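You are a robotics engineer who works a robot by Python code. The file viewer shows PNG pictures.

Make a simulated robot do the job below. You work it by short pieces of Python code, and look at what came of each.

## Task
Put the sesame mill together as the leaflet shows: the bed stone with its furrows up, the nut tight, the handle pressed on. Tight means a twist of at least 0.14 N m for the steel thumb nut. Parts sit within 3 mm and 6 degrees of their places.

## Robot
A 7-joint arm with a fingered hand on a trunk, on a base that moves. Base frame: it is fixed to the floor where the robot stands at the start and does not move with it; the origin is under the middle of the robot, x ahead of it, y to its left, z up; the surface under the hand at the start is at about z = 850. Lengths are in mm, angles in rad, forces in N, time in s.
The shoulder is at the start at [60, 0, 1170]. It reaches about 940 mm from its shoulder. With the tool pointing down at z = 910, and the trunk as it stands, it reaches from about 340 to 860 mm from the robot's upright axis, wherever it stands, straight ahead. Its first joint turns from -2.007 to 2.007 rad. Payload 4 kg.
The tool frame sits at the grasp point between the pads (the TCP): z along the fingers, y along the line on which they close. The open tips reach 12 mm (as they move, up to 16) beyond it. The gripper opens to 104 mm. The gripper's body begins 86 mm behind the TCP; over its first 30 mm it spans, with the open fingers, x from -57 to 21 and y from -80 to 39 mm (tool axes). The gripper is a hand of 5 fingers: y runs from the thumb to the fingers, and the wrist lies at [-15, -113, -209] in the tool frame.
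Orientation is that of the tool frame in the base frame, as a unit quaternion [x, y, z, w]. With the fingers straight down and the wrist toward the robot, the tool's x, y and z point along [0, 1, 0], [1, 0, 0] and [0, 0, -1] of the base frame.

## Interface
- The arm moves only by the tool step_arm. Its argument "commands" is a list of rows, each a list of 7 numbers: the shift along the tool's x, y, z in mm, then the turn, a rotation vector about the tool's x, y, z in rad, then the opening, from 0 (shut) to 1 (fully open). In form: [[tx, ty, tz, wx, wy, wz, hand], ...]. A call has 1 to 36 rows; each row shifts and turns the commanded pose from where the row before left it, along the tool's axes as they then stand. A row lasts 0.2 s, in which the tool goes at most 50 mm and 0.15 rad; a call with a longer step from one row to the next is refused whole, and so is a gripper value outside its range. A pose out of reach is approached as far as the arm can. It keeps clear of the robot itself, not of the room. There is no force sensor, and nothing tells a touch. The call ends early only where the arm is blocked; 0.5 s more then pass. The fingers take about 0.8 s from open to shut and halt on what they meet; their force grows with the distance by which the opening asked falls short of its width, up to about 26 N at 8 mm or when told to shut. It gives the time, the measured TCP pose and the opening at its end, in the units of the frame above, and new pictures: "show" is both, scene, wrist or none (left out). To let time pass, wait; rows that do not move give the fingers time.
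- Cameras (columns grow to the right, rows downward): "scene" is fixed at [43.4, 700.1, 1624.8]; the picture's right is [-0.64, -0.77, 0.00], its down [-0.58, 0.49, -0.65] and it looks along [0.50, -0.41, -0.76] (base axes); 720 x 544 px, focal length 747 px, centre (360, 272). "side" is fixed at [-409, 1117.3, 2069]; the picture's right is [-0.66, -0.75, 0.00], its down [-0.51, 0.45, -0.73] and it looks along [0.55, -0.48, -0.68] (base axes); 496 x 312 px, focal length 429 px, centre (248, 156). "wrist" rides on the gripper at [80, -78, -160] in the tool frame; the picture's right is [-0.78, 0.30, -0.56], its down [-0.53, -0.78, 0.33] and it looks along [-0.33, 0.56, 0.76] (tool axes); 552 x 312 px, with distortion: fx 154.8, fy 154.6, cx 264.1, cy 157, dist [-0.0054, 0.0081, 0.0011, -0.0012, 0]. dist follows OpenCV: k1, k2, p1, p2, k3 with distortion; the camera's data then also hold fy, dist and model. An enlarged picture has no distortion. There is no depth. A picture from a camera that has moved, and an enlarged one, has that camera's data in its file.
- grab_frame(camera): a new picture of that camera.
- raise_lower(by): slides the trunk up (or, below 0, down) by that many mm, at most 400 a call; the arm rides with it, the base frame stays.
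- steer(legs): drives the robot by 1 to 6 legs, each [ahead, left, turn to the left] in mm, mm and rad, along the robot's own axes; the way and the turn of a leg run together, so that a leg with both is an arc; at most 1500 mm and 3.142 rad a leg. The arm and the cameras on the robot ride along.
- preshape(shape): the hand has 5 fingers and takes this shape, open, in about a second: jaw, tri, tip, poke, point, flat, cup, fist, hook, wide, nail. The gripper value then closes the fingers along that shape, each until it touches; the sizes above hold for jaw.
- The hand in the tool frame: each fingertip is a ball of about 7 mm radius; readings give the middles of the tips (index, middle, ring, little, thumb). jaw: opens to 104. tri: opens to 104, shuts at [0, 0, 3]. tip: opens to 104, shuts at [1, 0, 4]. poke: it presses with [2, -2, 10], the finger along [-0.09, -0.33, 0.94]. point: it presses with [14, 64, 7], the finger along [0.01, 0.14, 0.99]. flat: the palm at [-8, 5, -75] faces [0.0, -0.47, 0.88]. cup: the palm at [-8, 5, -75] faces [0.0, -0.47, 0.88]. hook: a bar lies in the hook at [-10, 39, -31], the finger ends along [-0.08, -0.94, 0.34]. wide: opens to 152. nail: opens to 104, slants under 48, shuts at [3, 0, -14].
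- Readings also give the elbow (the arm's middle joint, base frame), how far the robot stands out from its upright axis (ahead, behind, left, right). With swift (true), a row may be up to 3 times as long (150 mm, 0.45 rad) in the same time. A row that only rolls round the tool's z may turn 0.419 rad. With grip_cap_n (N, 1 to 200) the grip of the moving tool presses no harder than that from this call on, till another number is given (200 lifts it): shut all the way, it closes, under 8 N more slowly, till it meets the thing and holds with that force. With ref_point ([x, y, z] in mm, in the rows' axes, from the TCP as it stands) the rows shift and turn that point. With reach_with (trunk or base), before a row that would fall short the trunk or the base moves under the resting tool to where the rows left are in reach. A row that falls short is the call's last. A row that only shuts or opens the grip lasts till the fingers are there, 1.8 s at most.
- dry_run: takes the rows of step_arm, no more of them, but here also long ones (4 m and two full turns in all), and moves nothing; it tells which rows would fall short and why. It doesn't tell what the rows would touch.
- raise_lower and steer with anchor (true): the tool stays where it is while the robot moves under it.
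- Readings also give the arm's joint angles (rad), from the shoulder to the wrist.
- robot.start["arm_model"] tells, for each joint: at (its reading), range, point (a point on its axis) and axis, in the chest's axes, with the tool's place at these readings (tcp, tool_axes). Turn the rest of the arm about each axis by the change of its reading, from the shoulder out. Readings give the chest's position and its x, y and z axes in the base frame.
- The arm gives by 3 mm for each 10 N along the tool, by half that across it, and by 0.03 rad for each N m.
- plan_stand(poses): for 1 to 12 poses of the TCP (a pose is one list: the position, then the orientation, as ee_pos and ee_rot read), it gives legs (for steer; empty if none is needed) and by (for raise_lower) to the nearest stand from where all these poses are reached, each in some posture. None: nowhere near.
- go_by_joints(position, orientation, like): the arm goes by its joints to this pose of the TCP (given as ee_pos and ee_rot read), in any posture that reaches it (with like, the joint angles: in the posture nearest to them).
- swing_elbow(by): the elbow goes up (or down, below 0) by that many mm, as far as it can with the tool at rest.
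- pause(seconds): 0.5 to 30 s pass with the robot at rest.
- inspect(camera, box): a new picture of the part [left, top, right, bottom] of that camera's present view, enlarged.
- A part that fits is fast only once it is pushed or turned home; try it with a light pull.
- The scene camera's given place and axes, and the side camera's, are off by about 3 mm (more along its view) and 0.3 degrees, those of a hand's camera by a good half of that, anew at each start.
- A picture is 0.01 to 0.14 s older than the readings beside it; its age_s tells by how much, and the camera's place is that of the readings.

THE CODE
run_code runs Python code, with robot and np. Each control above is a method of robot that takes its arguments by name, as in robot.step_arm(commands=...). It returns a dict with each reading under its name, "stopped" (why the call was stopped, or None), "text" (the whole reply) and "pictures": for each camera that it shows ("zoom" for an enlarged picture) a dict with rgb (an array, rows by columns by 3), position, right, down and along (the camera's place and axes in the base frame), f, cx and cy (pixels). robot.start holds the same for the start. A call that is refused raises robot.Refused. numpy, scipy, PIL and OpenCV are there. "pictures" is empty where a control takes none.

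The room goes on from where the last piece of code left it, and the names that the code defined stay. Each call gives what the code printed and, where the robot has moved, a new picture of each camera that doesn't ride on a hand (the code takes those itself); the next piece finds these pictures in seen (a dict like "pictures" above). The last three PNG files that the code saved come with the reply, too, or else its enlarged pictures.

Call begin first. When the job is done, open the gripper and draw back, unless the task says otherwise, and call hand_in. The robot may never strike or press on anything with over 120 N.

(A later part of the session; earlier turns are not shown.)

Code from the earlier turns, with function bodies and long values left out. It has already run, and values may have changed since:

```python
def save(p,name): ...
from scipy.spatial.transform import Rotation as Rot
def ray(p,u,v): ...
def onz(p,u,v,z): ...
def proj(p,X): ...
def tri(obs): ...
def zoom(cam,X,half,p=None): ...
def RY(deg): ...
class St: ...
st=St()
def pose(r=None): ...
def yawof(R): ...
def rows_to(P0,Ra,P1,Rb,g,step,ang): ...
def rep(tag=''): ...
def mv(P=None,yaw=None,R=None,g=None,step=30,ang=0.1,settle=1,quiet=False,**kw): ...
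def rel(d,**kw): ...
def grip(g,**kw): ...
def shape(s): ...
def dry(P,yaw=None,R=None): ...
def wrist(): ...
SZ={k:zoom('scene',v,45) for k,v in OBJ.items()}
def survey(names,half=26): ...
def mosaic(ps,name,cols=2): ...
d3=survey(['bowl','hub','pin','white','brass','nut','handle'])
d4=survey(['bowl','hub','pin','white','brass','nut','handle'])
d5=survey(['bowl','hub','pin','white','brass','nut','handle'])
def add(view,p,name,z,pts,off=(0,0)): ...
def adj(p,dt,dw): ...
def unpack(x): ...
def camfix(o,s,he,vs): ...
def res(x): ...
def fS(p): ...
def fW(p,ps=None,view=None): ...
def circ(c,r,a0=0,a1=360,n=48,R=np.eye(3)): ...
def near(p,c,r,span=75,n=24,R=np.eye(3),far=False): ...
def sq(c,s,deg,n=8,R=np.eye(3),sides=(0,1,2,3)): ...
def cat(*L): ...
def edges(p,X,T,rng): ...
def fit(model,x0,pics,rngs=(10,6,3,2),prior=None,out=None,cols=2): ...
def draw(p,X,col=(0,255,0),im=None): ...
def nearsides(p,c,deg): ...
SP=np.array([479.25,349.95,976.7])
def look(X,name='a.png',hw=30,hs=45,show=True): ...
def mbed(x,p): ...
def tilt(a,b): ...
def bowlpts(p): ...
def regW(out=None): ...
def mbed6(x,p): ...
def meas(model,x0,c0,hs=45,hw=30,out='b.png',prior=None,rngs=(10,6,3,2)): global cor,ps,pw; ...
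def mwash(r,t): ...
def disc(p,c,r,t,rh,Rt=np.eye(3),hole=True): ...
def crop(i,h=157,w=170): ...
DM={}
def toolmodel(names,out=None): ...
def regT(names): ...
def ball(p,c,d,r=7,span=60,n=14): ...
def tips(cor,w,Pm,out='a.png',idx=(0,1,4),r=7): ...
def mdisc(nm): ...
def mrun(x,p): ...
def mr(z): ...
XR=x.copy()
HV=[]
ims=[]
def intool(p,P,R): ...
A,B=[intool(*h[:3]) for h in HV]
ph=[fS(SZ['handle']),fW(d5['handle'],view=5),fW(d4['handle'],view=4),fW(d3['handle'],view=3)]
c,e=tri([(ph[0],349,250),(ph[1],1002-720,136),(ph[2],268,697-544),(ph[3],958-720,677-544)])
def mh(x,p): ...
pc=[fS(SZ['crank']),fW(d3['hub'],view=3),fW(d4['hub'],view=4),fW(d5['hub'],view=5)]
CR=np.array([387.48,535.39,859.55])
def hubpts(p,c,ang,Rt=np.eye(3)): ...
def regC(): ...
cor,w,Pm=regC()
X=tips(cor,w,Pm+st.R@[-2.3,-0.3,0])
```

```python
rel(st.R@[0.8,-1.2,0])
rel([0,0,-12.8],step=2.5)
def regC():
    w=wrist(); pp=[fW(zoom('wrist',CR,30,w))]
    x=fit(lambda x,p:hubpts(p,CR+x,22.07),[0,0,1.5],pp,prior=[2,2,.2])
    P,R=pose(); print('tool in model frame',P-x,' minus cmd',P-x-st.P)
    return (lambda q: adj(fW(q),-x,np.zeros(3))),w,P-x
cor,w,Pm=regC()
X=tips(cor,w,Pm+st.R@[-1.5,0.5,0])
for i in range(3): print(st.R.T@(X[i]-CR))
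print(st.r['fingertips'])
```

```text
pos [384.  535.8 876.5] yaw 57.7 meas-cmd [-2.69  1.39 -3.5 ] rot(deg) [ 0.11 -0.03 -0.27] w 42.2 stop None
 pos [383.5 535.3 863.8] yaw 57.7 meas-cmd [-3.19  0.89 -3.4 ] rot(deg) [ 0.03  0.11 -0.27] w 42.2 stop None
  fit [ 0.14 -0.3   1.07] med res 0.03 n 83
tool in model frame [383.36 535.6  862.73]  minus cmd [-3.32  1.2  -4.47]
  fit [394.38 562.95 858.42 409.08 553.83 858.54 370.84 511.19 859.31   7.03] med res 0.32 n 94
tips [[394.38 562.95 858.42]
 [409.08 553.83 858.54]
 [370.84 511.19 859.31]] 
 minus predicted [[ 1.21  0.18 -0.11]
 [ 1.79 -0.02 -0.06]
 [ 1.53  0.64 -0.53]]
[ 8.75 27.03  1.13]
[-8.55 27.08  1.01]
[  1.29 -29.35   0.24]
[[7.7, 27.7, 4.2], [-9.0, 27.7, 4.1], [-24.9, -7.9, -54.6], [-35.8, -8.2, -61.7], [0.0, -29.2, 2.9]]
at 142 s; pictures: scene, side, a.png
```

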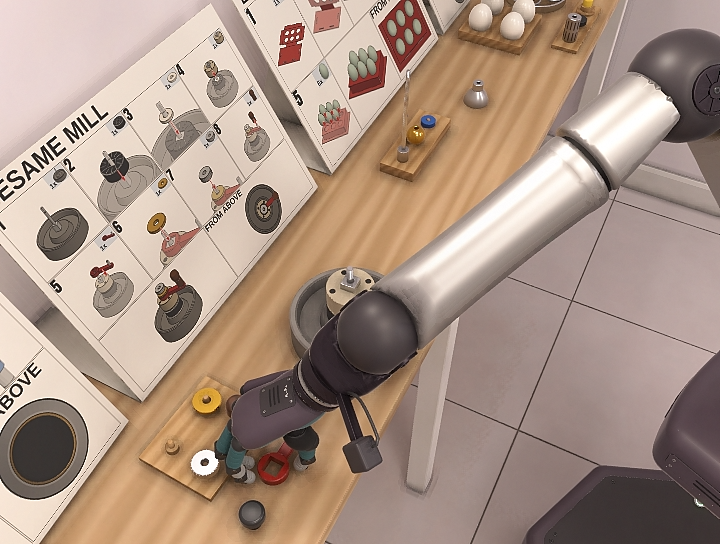

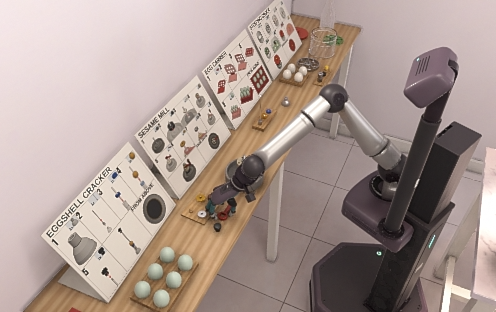

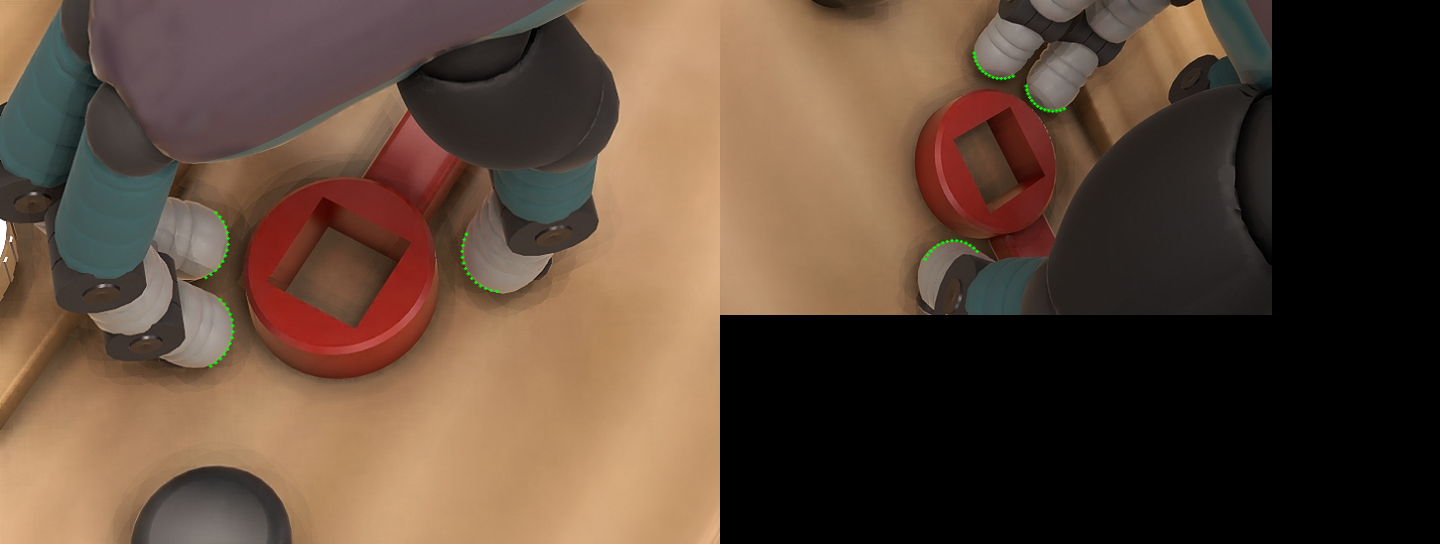

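```python
rel(st.R@[-0.4,0.4,1.6],step=1)
cor,w,Pm=regC()
X=tips(cor,w,Pm+st.R@[-2.3,1,0])
for i in range(3): print(st.R.T@(X[i]-CR))
print(st.r['fingertips'])
```

```text
pos [384.1 535.9 862.6] yaw 57.7 meas-cmd [-3.14  1.37 -3.  ] rot(deg) [ 0.11 -0.03 -0.27] w 42.2 stop None
  fit [-0.48  0.36  0.89] med res 0.07 n 83
tool in model frame [384.58 535.54 861.71]  minus cmd [-2.66  1.01 -3.89]
  fit [394.38 563.19 856.84 409.05 554.11 856.97 371.08 511.46 857.36   7.01] med res 0.25 n 94
tips [[394.38 563.19 856.84]
 [409.05 554.11 856.97]
 [371.08 511.46 857.36]] 
 minus predicted [[-0.96  0.47 -0.73]
 [-0.41  0.31 -0.69]
 [-0.39  0.97 -1.4 ]]
[ 8.88 27.23  2.71]
[-8.37 27.3   2.58]
[  1.23 -28.98   2.19]
[[7.7, 27.7, 4.2], [-9.0, 27.7, 4.1], [-24.9, -7.9, -54.6], [-35.8, -8.2, -61.7], [0.0, -29.2, 2.9]]
at 143 s; pictures: scene, side, a.png
```

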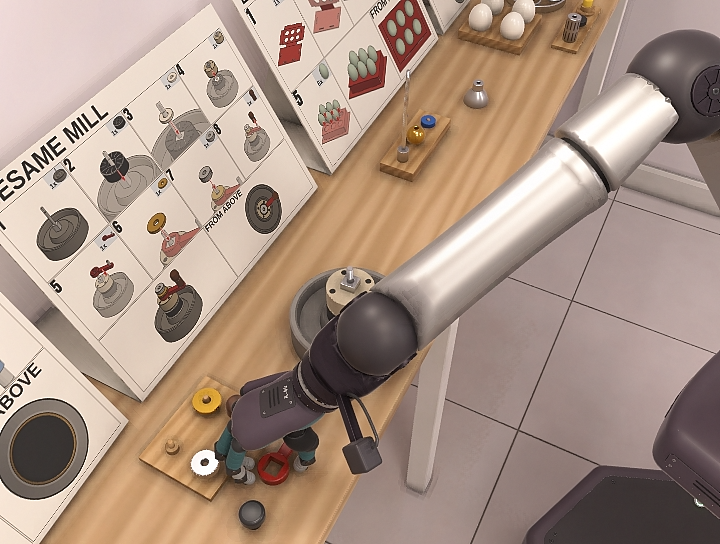

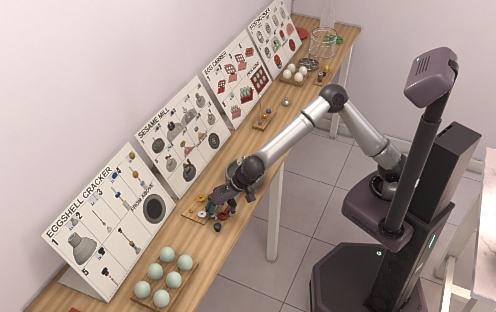

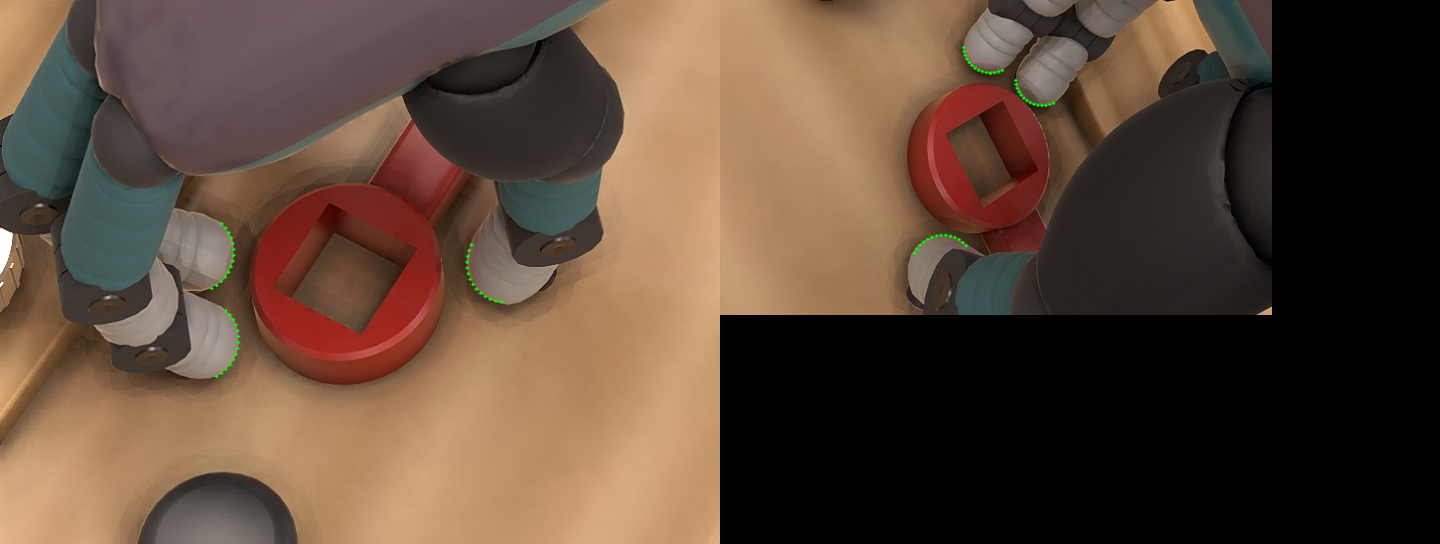

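```python
grip(0.0,grip_cap_n=18)
look(CR,'a.png')
rel([0,0,20],step=4)
ps,pw=look(CR+[8,-20,20],'b.png',hw=40); print(st.r['fingertips'])
```

```text
grip pos [384.1 535.7 862.3] yaw 57.7 meas-cmd [-3.14  1.17 -3.3 ] rot(deg) [ 0.03  0.11 -0.27] w 28.9 stop None
   tips [9.1, 21.4, 4.6] [-9.4, 22.4, 2.2] [-0.4, -21.6, 3.3]
 pos [384.9 535.2 882.9] yaw 57.7 meas-cmd [-2.34  0.67 -2.7 ] rot(deg) [ 0.11 -0.03 -0.27] w 26.6 stop None
[[9.1, 21.4, 4.6], [-10.0, 20.9, 4.1], [-23.6, -4.2, -64.8], [-36.9, -5.6, -69.5], [-0.4, -21.6, 3.3]]
at 145 s; pictures: scene, side, a.png, b.png
```

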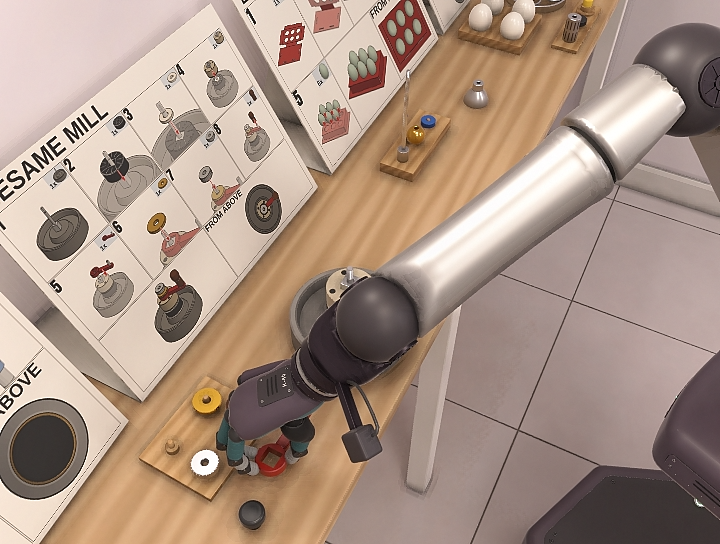

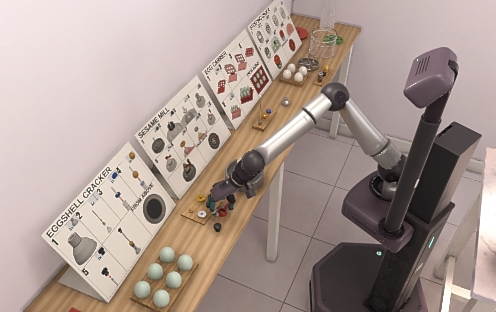

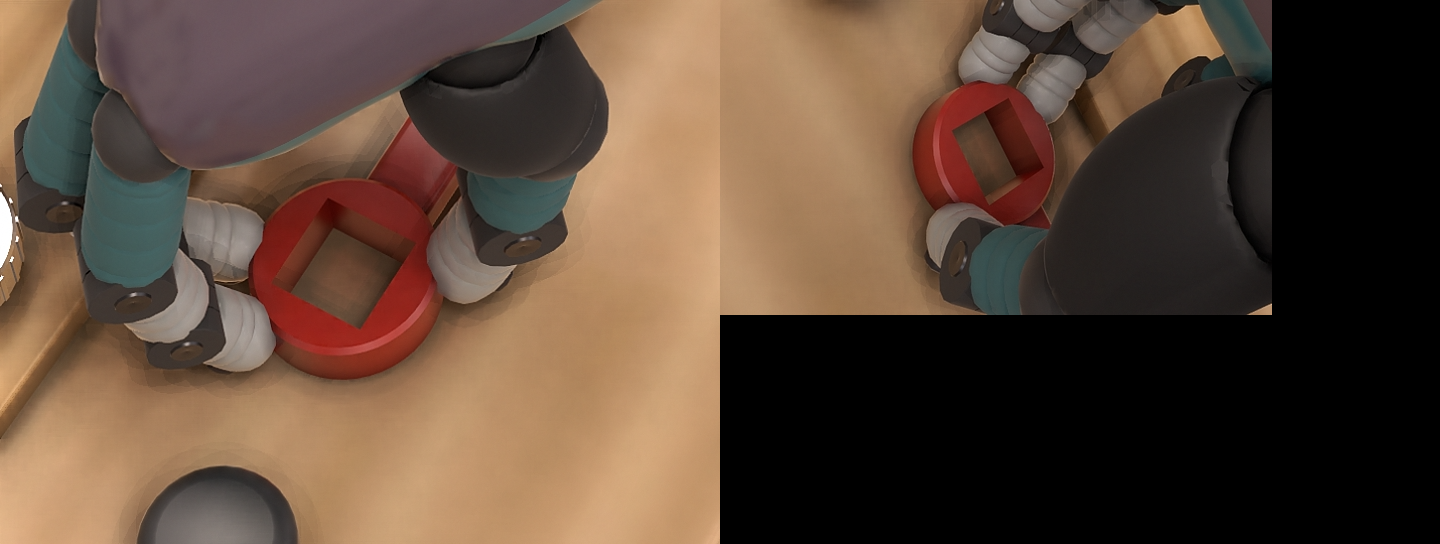

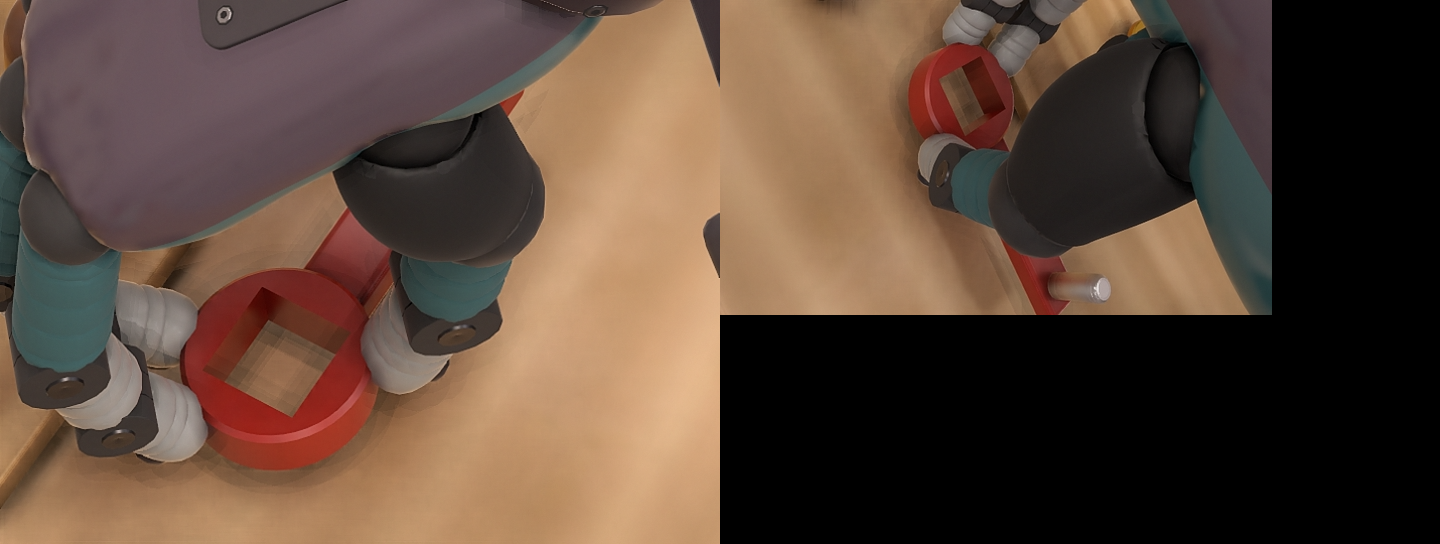

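```python
rel([0,0,145],step=20)
mv([479.5,349,1030],yaw=61.4,step=20)
mv([479.5,349,1001],step=8)
def mhub(x,p): return hubpts(p,x[:3],x[3],tilt(x[4],x[5]))
def mc(z,ang=25.5):
    x=meas(mhub,[*SP[:2],z,ang,0,0],[*SP[:2],z-3],hw=28,rngs=(14,8,4,2))
    Rt=tilt(x[4],x[5]); print('bottom centre offset from runner',(x[:3]+Rt@[0,0,-11])-[*XR[:2],0],'angle',x[3]-XR[3]); return x
x=mc(995)
```

```text
pos [ 386.   536.1 1025.9] yaw 57.7 meas-cmd [-1.24  1.57 -4.7 ] rot(deg) [ 0.11 -0.03 -0.27] w 26.6 stop None
 pos [ 477.9  350.9 1026.4] yaw 61.1 meas-cmd [-1.6  1.9 -3.6] rot(deg) [-0.03  0.36 -0.25] w 26.5 stop None
 pos [478.1 349.8 996.7] yaw 61.1 meas-cmd [-1.4  0.8 -4.3] rot(deg) [-0.14  0.39 -0.25] w 27.0 stop None
  fit [0.02 1.17 2.86 0.12 0.25 0.  ] med res 0.06 n 130
  fit [480.4  348.28 993.99  21.83   1.59   1.52] med res 0.25 n 150
offset from spindle [ 1.15 -1.67] z 993.9895232080402 in tool [-2.76 -0.21  2.7 ]
bottom centre offset from runner [  0.97  -0.8  983.  ] angle -3.628158803534234
at 151 s; pictures: scene, side, b.png
```

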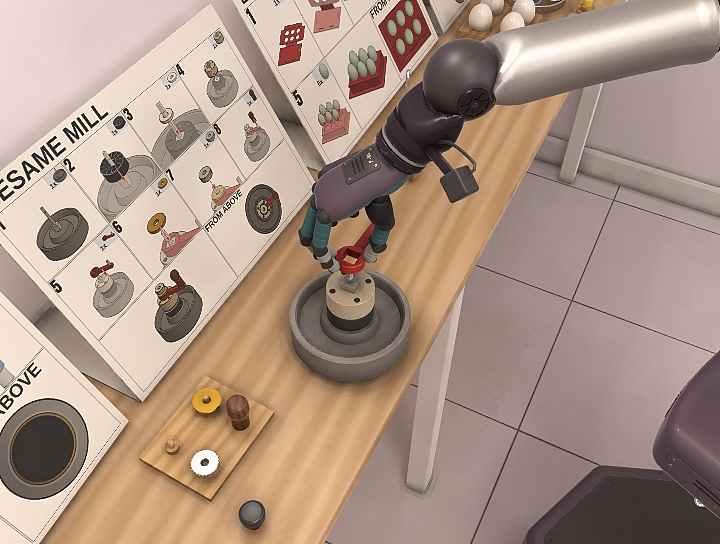

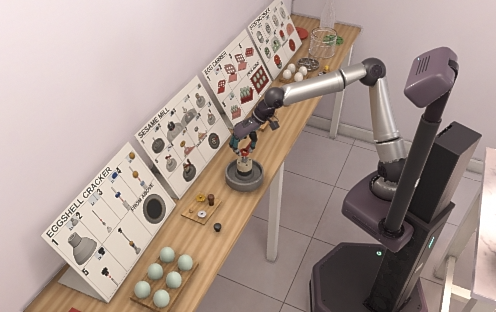

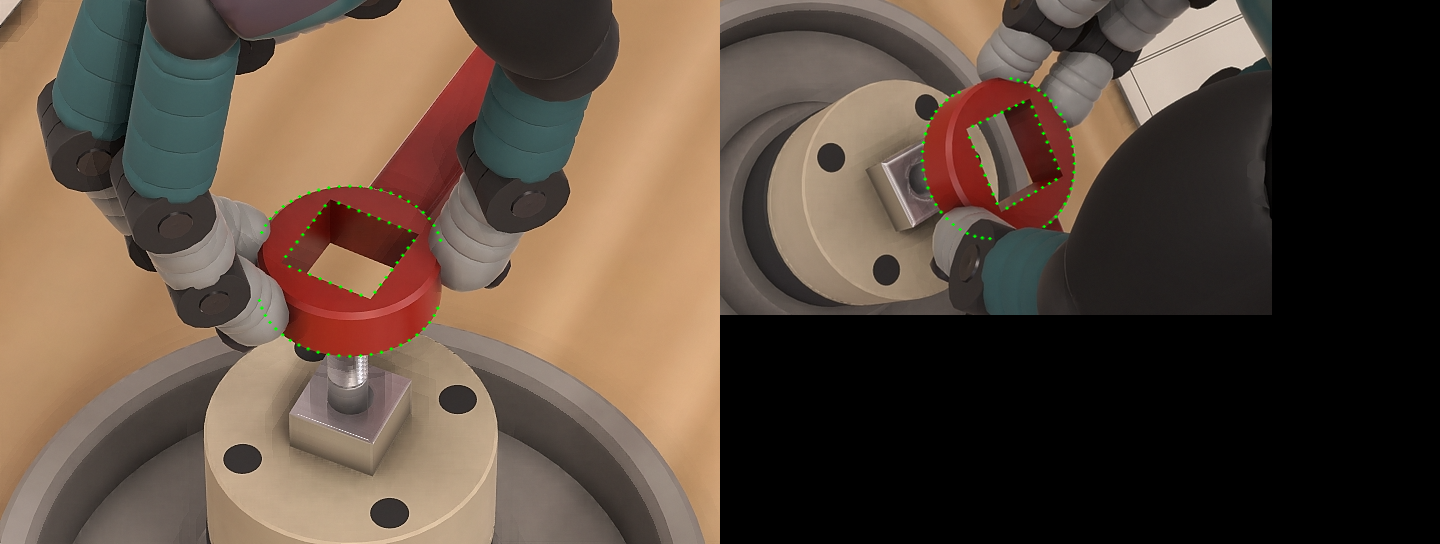

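```python
def corr(x,ang=None,dz=0,target=None,k=1.0):
    # turn about the part's reference point, and shift it to the target
    target=SP[:2] if target is None else target
    if ang is None: Rc=tilt(-x[3]*k,-x[4]*k)
    else: Rc=Rot.from_euler('z',ang-x[3],degrees=True).as_matrix()@tilt(-x[4]*k,-x[5]*k)
    mv(st.P+[target[0]-x[0],target[1]-x[1],dz],R=Rc@st.R,step=3)
corr(x,25.5,0,XR[:2])
rel([0,0,-26.5],step=4)
x=mc(967.5)
```

```text
pos [476.8 351.9 996.7] yaw 65.1 meas-cmd [-1.44  1.79 -4.3 ] rot(deg) [-0.14  0.1   0.08] w 26.8 stop None
 pos [476.8 350.4 969.5] yaw 65.1 meas-cmd [-1.44  0.29 -5.  ] rot(deg) [-0.14  0.1   0.08] w 26.8 stop None
  fit [ 0.21 -0.16  1.13 -0.06  0.15 -0.  ] med res 0.23 n 139
  fit [479.33 349.09 966.79  27.67   0.31   1.69] med res 0.25 n 151
offset from spindle [ 0.08 -0.86] z 966.7932625955301 in tool [-2.74 -0.08  2.81]
bottom centre offset from runner [ -0.13  -0.23 955.8 ] angle 2.2129115833356785
at 154 s; pictures: scene, side, b.png
```

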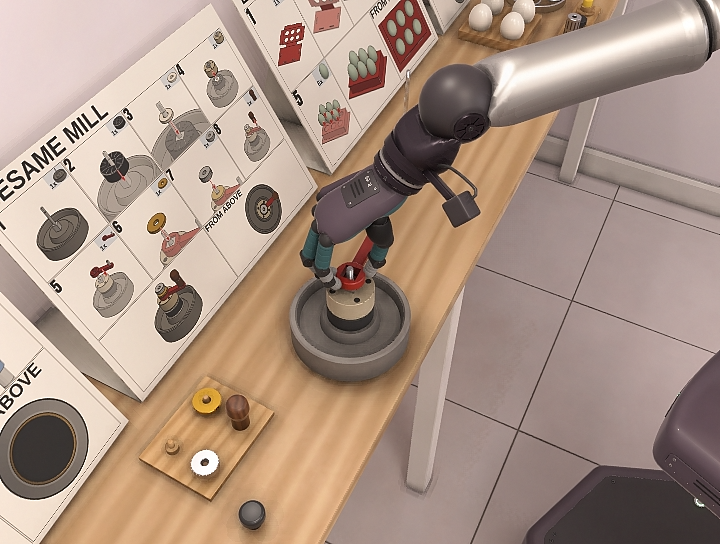

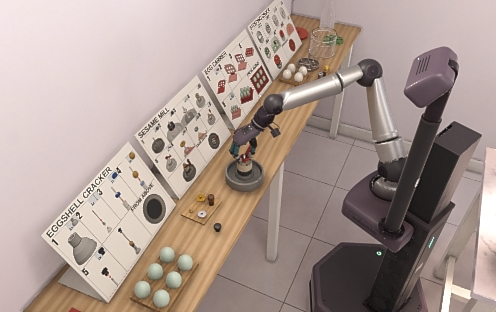

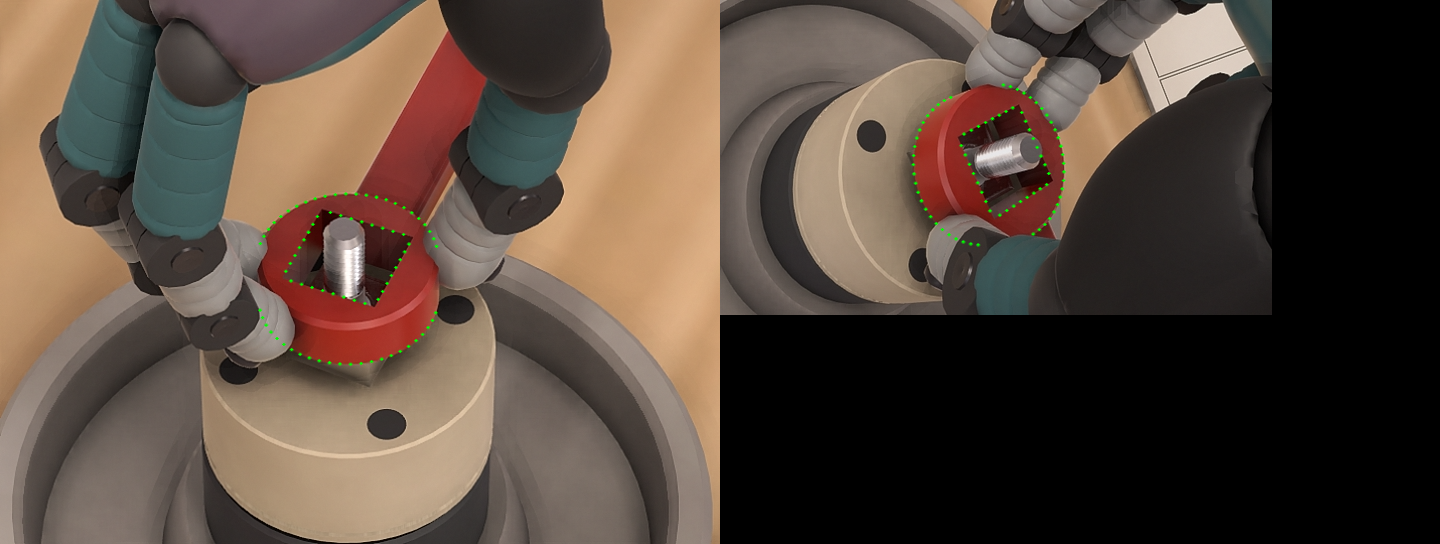

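```python
corr(x,26.0,0,XR[:2],k=0.7)
x=mc(966.8)
if abs(x[3]-XR[3])<1.8 and np.linalg.norm(x[:2]-XR[:2])<0.9:
    rel([*(XR[:2]-x[:2])*0.7,-6.5],step=1.3)
    x=mc(960.5)
```

```text
pos [476.3 350.3 970.6] yaw 63.4 meas-cmd [-1.74 -0.1  -3.9 ] rot(deg) [-0.12  0.14  0.01] w 26.8 stop None
  fit [-0.46 -0.12  1.07  0.01  0.12 -0.  ] med res 0.22 n 137
  fit [479.16 349.15 966.95  26.08   0.18   0.57] med res 0.45 n 150
offset from spindle [-0.09 -0.8 ] z 966.9453206557403 in tool [-2.86  0.29  3.82]
bottom centre offset from runner [ -0.09  -0.2  955.95] angle 0.6187679097164285
 pos [475.2 351.1 965. ] yaw 63.3 meas-cmd [-2.83  0.53 -3.  ] rot(deg) [-0.09  0.25 -0.1 ] w 26.8 stop None
  fit [ 1.41  1.12  1.37 -0.03  0.11  0.  ] med res 0.07 n 140
  fit [479.6  349.72 960.98  28.37   0.03   0.68] med res 0.25 n 151
offset from spindle [ 0.35 -0.23] z 960.9816202651766 in tool [-4.33  0.78  4.25]
bottom centre offset from runner [  0.33   0.33 949.98] angle 2.905977215904116
at 156 s; pictures: scene, side, b.png
```

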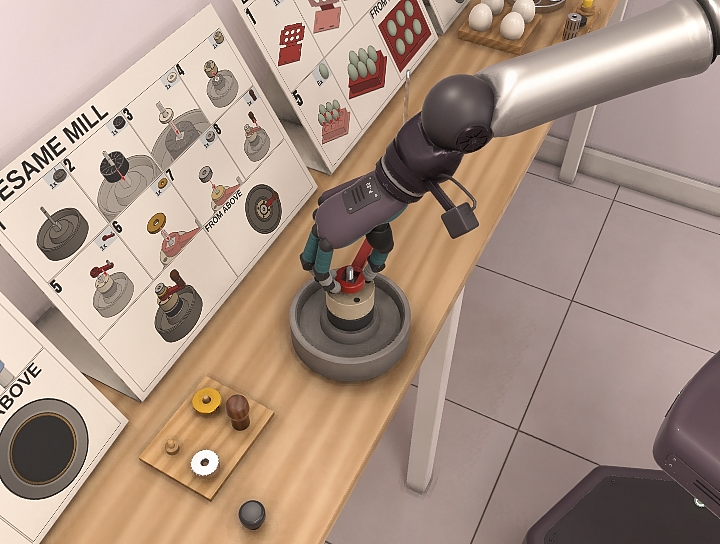

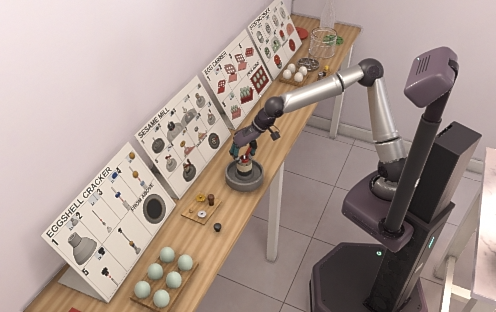

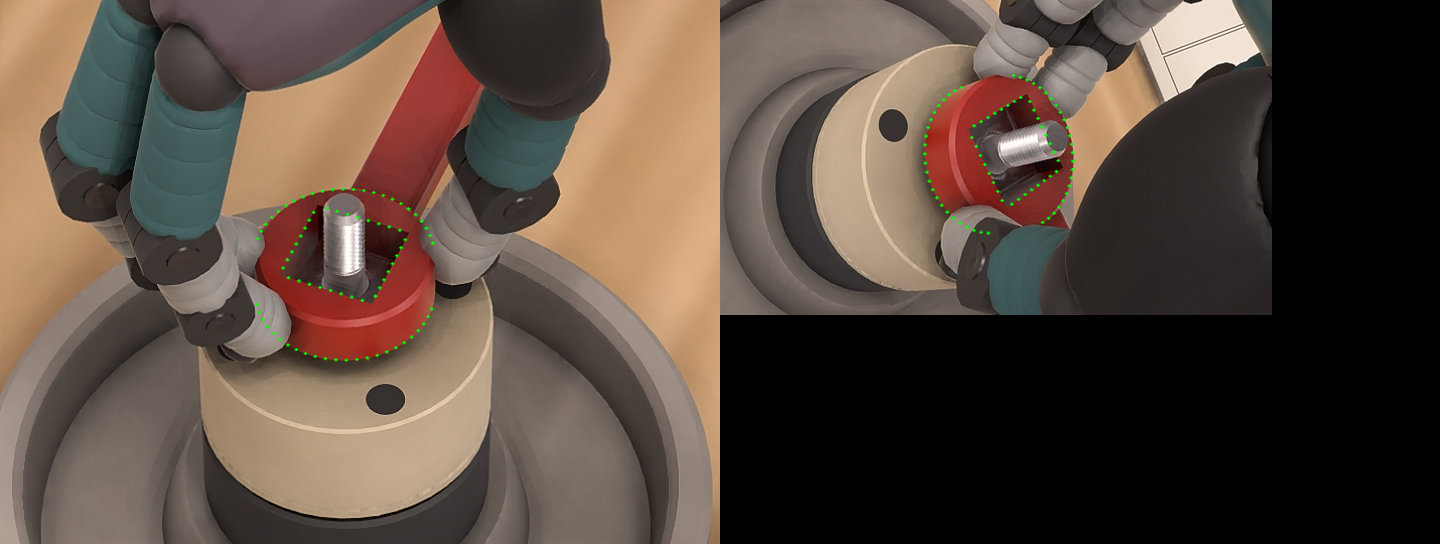

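```python
mv(st.P+[-0.2,-0.2,-6.8],R=Rot.from_euler('z',-1.0,degrees=True).as_matrix()@st.R,step=1.3)
x=mc(954.3); print(st.r['fingertips'])
```

```text
pos [475.9 350.8 958.5] yaw 62.4 meas-cmd [-1.93  0.43 -2.7 ] rot(deg) [0.13 0.07 0.08] w 26.9 stop None
  fit [0.49 1.09 1.14 0.14 0.09 0.  ] med res 0.23 n 138
  fit [479.27 349.99 954.5   25.84   0.05   0.75] med res 0.27 n 148
offset from spindle [0.02 0.04] z 954.5032951084572 in tool [-3.14  0.86  4.17]
bottom centre offset from runner [ -0.01   0.61 943.5 ] angle 0.3764051718129302
[[9.5, 20.7, 4.3], [-8.8, 20.4, 4.3], [-25.4, -4.3, -66.1], [-36.9, -5.6, -69.5], [0.2, -21.8, 3.2]]
at 158 s; pictures: scene, side, b.png
```

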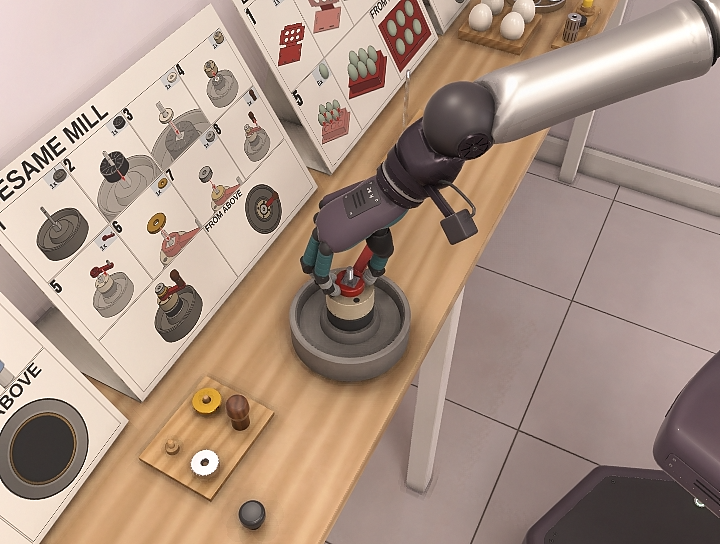

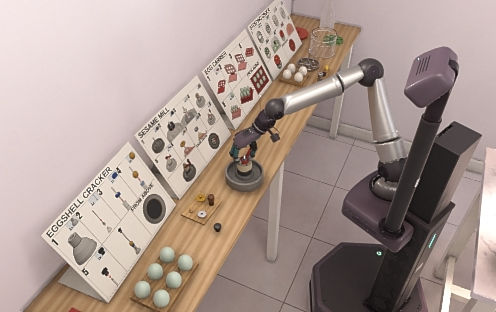

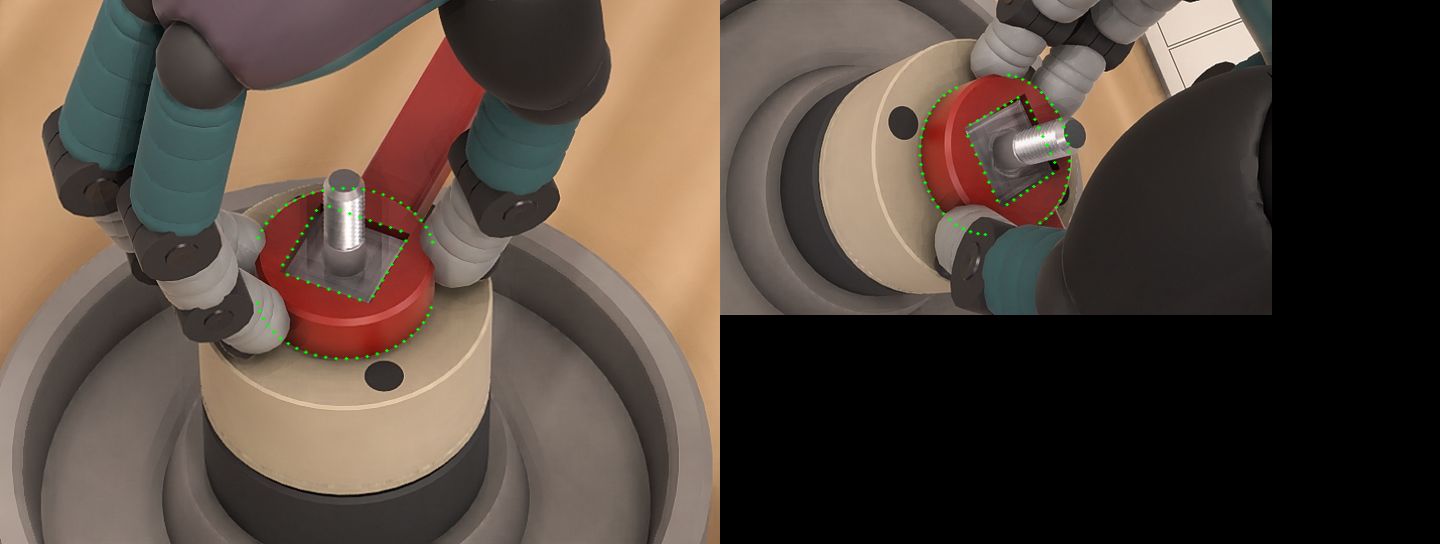

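```python
rel([0,0,-0.6],step=1)
grip(0.42)
rel([0,0,70],step=10)
x=mc(954.3); XC=x.copy()
```

```text
pos [475.8 350.7 958.4] yaw 62.3 meas-cmd [-2.03  0.33 -2.2 ] rot(deg) [ 0.41  0.24 -0.03] w 26.9 stop None
grip pos [475.9 352.6 957.9] yaw 62.3 meas-cmd [-1.93  2.23 -2.7 ] rot(deg) [ 0.55 -0.15 -0.02] w 44.3 stop None
   tips [8.4, 28.5, 3.8] [-8.6, 30.4, 4.4] [-0.6, -30.1, 3.2]
 pos [ 476.6  351.3 1027. ] yaw 62.3 meas-cmd [-1.23  0.93 -3.6 ] rot(deg) [ 0.24  0.04 -0.03] w 43.4 stop None
  fit [0.21 1.18 1.89 0.1  0.17 0.  ] med res 0.19 n 142
  fit [479.82 349.49 954.43  24.95   0.92   0.16] med res 0.28 n 156
offset from spindle [ 0.57 -0.46] z 954.4263262932749 in tool [ 0.25  0.12 72.67]
bottom centre offset from runner [  0.66   0.28 943.43] angle -0.5074781308672947
at 162 s; pictures: scene, side, b.png
```

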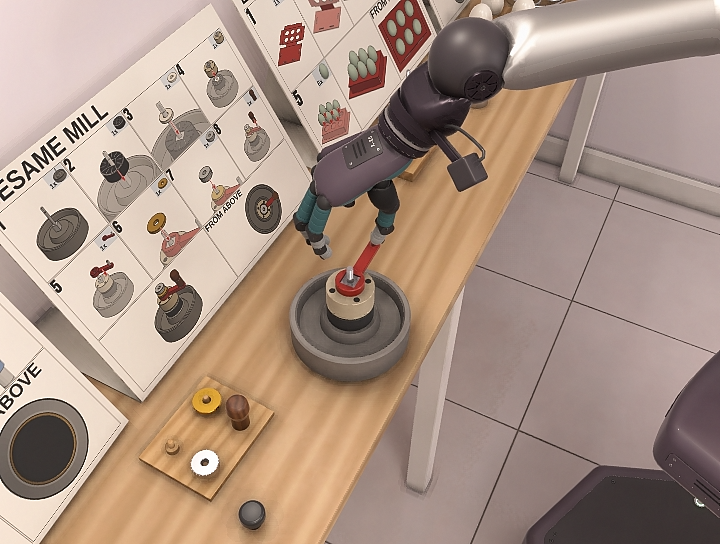

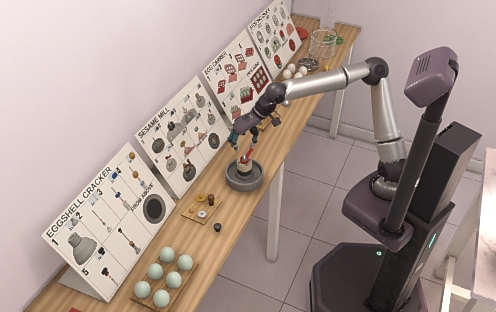

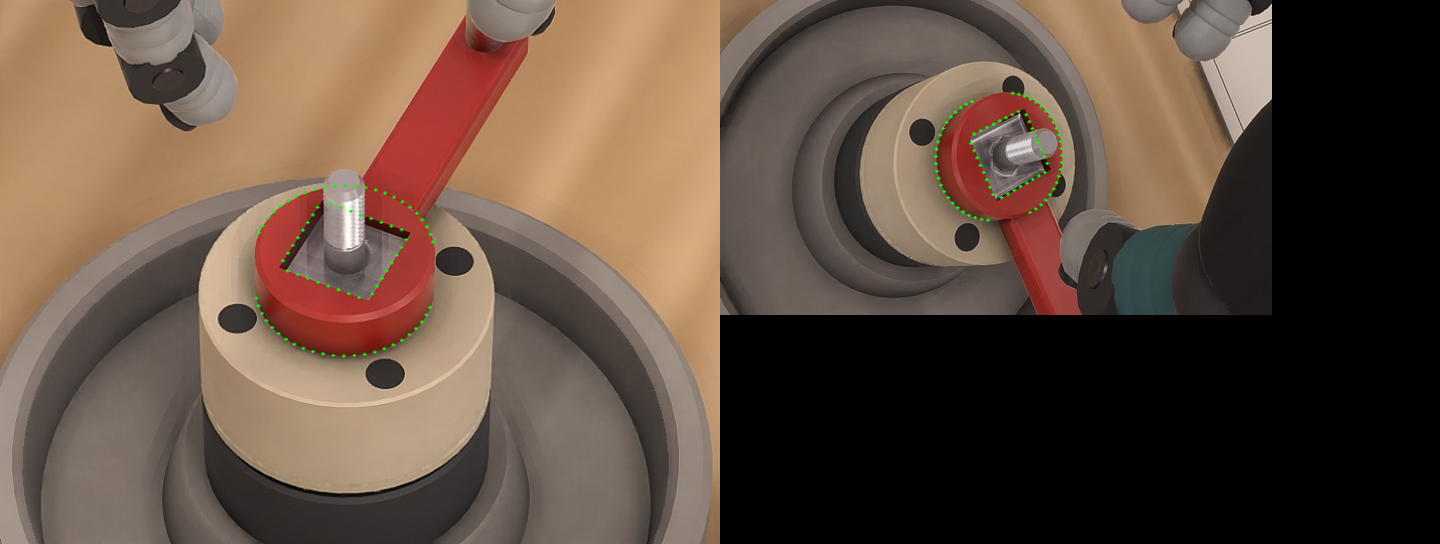

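```python
BR=DM['brass'][:3]
mv([490,450,1035],yaw=73,g=0.40)
mv([501.5,547.5,1000],yaw=73)
mv([501.5,547.5,925],step=20)
look(BR+[0,0,20],'c.png',hw=40)
mv([501.5,547.5,886],step=8); print(st.r['joint angles'],st.r['elbow'])
def regD(nm,out=None):
    w=wrist(); pp=[fW(zoom('wrist',DM[nm][:3],26,w))]
    x=fit(lambda x,p:disc(p,DM[nm][:3]+x,*DM[nm][3:6]),[0,0,1.5],pp,prior=[2,2,.1],out=out)
    P,R=pose(); print('tool in model frame',P-x,' minus cmd',P-x-st.P)
    return (lambda q: adj(fW(q),-x,np.zeros(3))),w,P-x
cor,w,Pm=regD('brass','b.png')
X=tips(cor,w,Pm+st.R@[-2.3,0.5,0])
for i in range(3): print(st.R.T@(X[i]-BR))
```

```text
pos [ 487.   450.9 1031.3] yaw 72.8 meas-cmd [-3.   0.9 -3.7] rot(deg) [-0.19  0.26 -0.25] w 41.0 stop None
 pos [499.3 547.  995.6] yaw 72.8 meas-cmd [-2.2 -0.5 -4.4] rot(deg) [-0.19  0.26 -0.25] w 41.1 stop None
 pos [499.4 548.7 920.7] yaw 72.8 meas-cmd [-2.1  1.2 -4.3] rot(deg) [-0.19  0.26 -0.25] w 41.1 stop None
 pos [498.9 547.4 882.5] yaw 72.8 meas-cmd [-2.6 -0.1 -3.5] rot(deg) [-0.19  0.26 -0.25] w 41.1 stop None
[-0.356, 1.121, 1.07, 1.016, -0.871, 0.789, -0.087] [355.9, 110.7, 1143.2]
  fit [-0.1   0.94  1.52] med res 0.41 n 61
tool in model frame [499.   546.46 880.98]  minus cmd [-2.5  -1.04 -5.02]
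  fit [502.4  576.64 875.95 518.48 570.94 875.71 492.84 520.07 877.09   7.04] med res 0.28 n 94
tips [[502.4  576.64 875.95]
 [518.48 570.94 875.71]
 [492.84 520.07 877.09]] 
 minus predicted [[ 0.53  1.65 -0.93]
 [ 0.11  0.13 -1.  ]
 [ 0.03  2.26 -1.12]]
[ 7.28 27.95 -8.33]
[-9.77 27.2  -8.09]
[ -0.13 -28.95  -9.47]
at 167 s; pictures: scene, side, c.png, b.png, a.png
```

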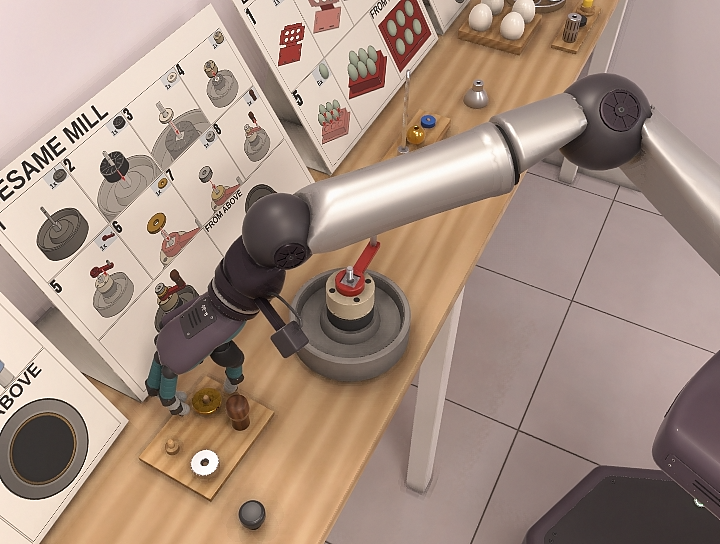

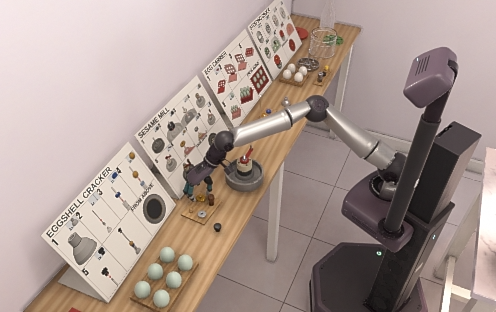

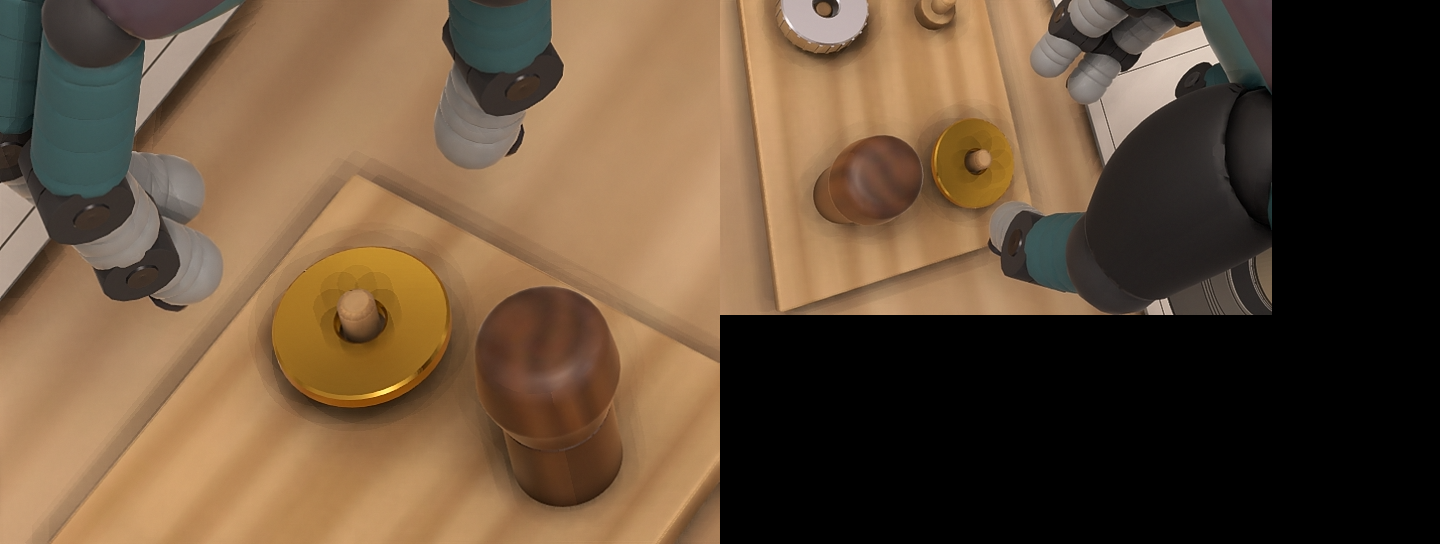

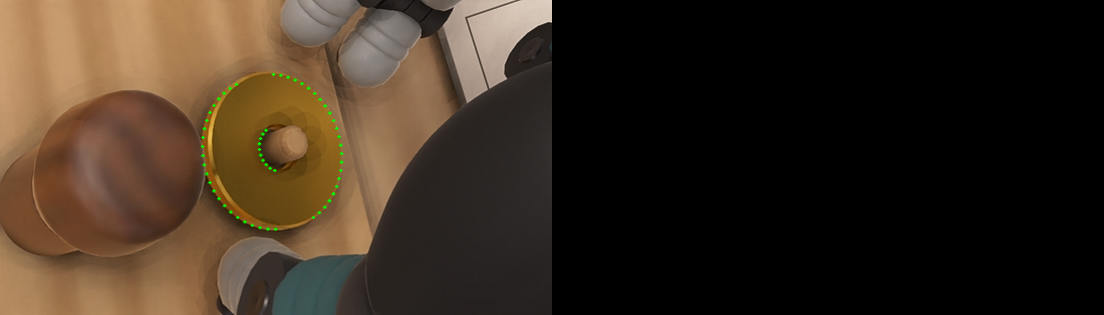

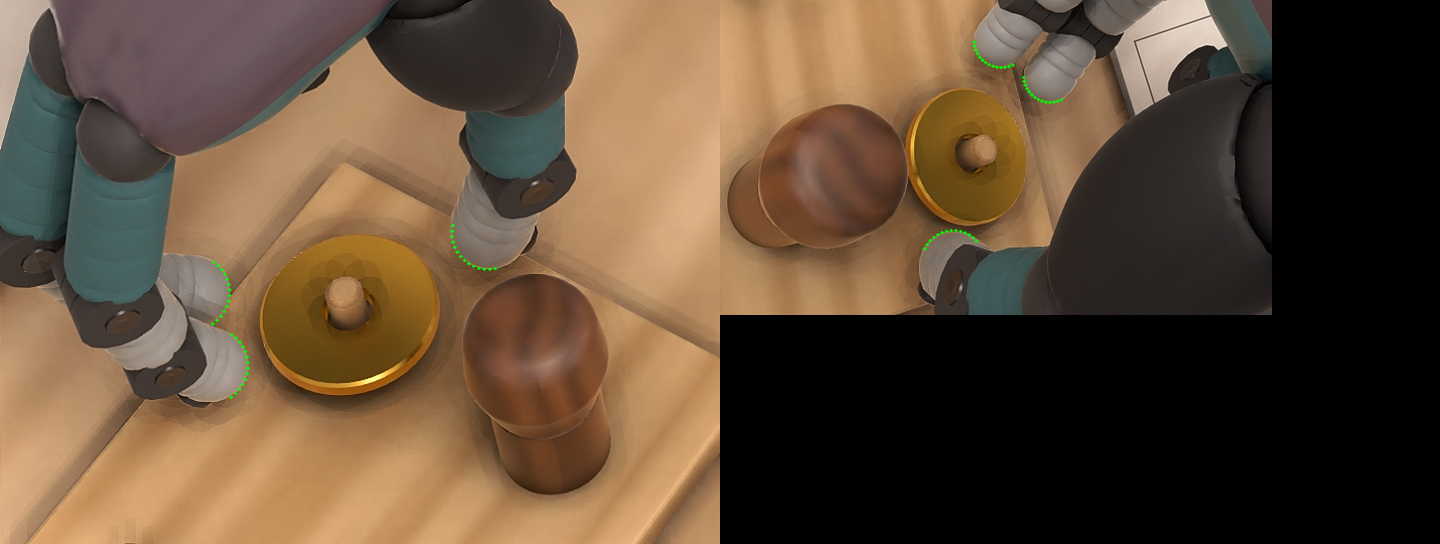

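```python
rel(st.R@[0.8,0.2,0])
rel([0,0,-10.7],step=3)
cor,w,Pm=regD('brass')
X=tips(cor,w,Pm+st.R@[-2,1.5,1])
D=np.array([st.R.T@(X[i]-BR) for i in range(3)]); print(D)
dz=1.9-(D[0,2]+D[1,2]+2*D[2,2])/4
if abs(dz)>0.5: rel([0,0,-dz],step=1)
grip(0.0,grip_cap_n=8)
look(BR,'b.png')
```

```text
pos [498.2 549.2 882.9] yaw 72.8 meas-cmd [-2.59  1.27 -3.1 ] rot(deg) [-0.08  0.24 -0.25] w 41.1 stop None
 pos [499.2 550.  872.7] yaw 72.8 meas-cmd [-1.59  2.07 -2.6 ] rot(deg) [-0.19  0.26 -0.25] w 41.1 stop None
  fit [0.12 0.18 1.55] med res 0.37 n 58
tool in model frame [499.08 549.82 871.15]  minus cmd [-1.72  1.89 -4.15]
  fit [502.08 577.16 864.87 525.06 575.26 857.42 493.31 520.59 865.58   7.02] med res 0.35 n 86
tips [[502.08 577.16 864.87]
 [525.06 575.26 857.42]
 [493.31 520.59 865.58]] 
 minus predicted [[ 0.13 -2.23 -1.18]
 [ 6.61  0.06 -8.47]
 [ 0.41 -1.61 -1.8 ]]
[[  7.73  28.35   2.75]
 [-14.8   33.25  10.2 ]
 [ -0.42 -28.31   2.04]]
 pos [498.4 548.1 873.6] yaw 72.8 meas-cmd [-2.39  0.17 -4.06] rot(deg) [-0.08  0.24 -0.25] w 41.1 stop None
grip pos [498.7 548.1 873.5] yaw 72.8 meas-cmd [-2.09  0.17 -4.16] rot(deg) [-0.19  0.26 -0.25] w 25.7 stop None
   tips [9.2, 19.3, 3.4] [-8.6, 19.9, 4.0] [0.2, -22.6, 2.7]
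at 171 s; pictures: scene, side, a.png, b.png
```

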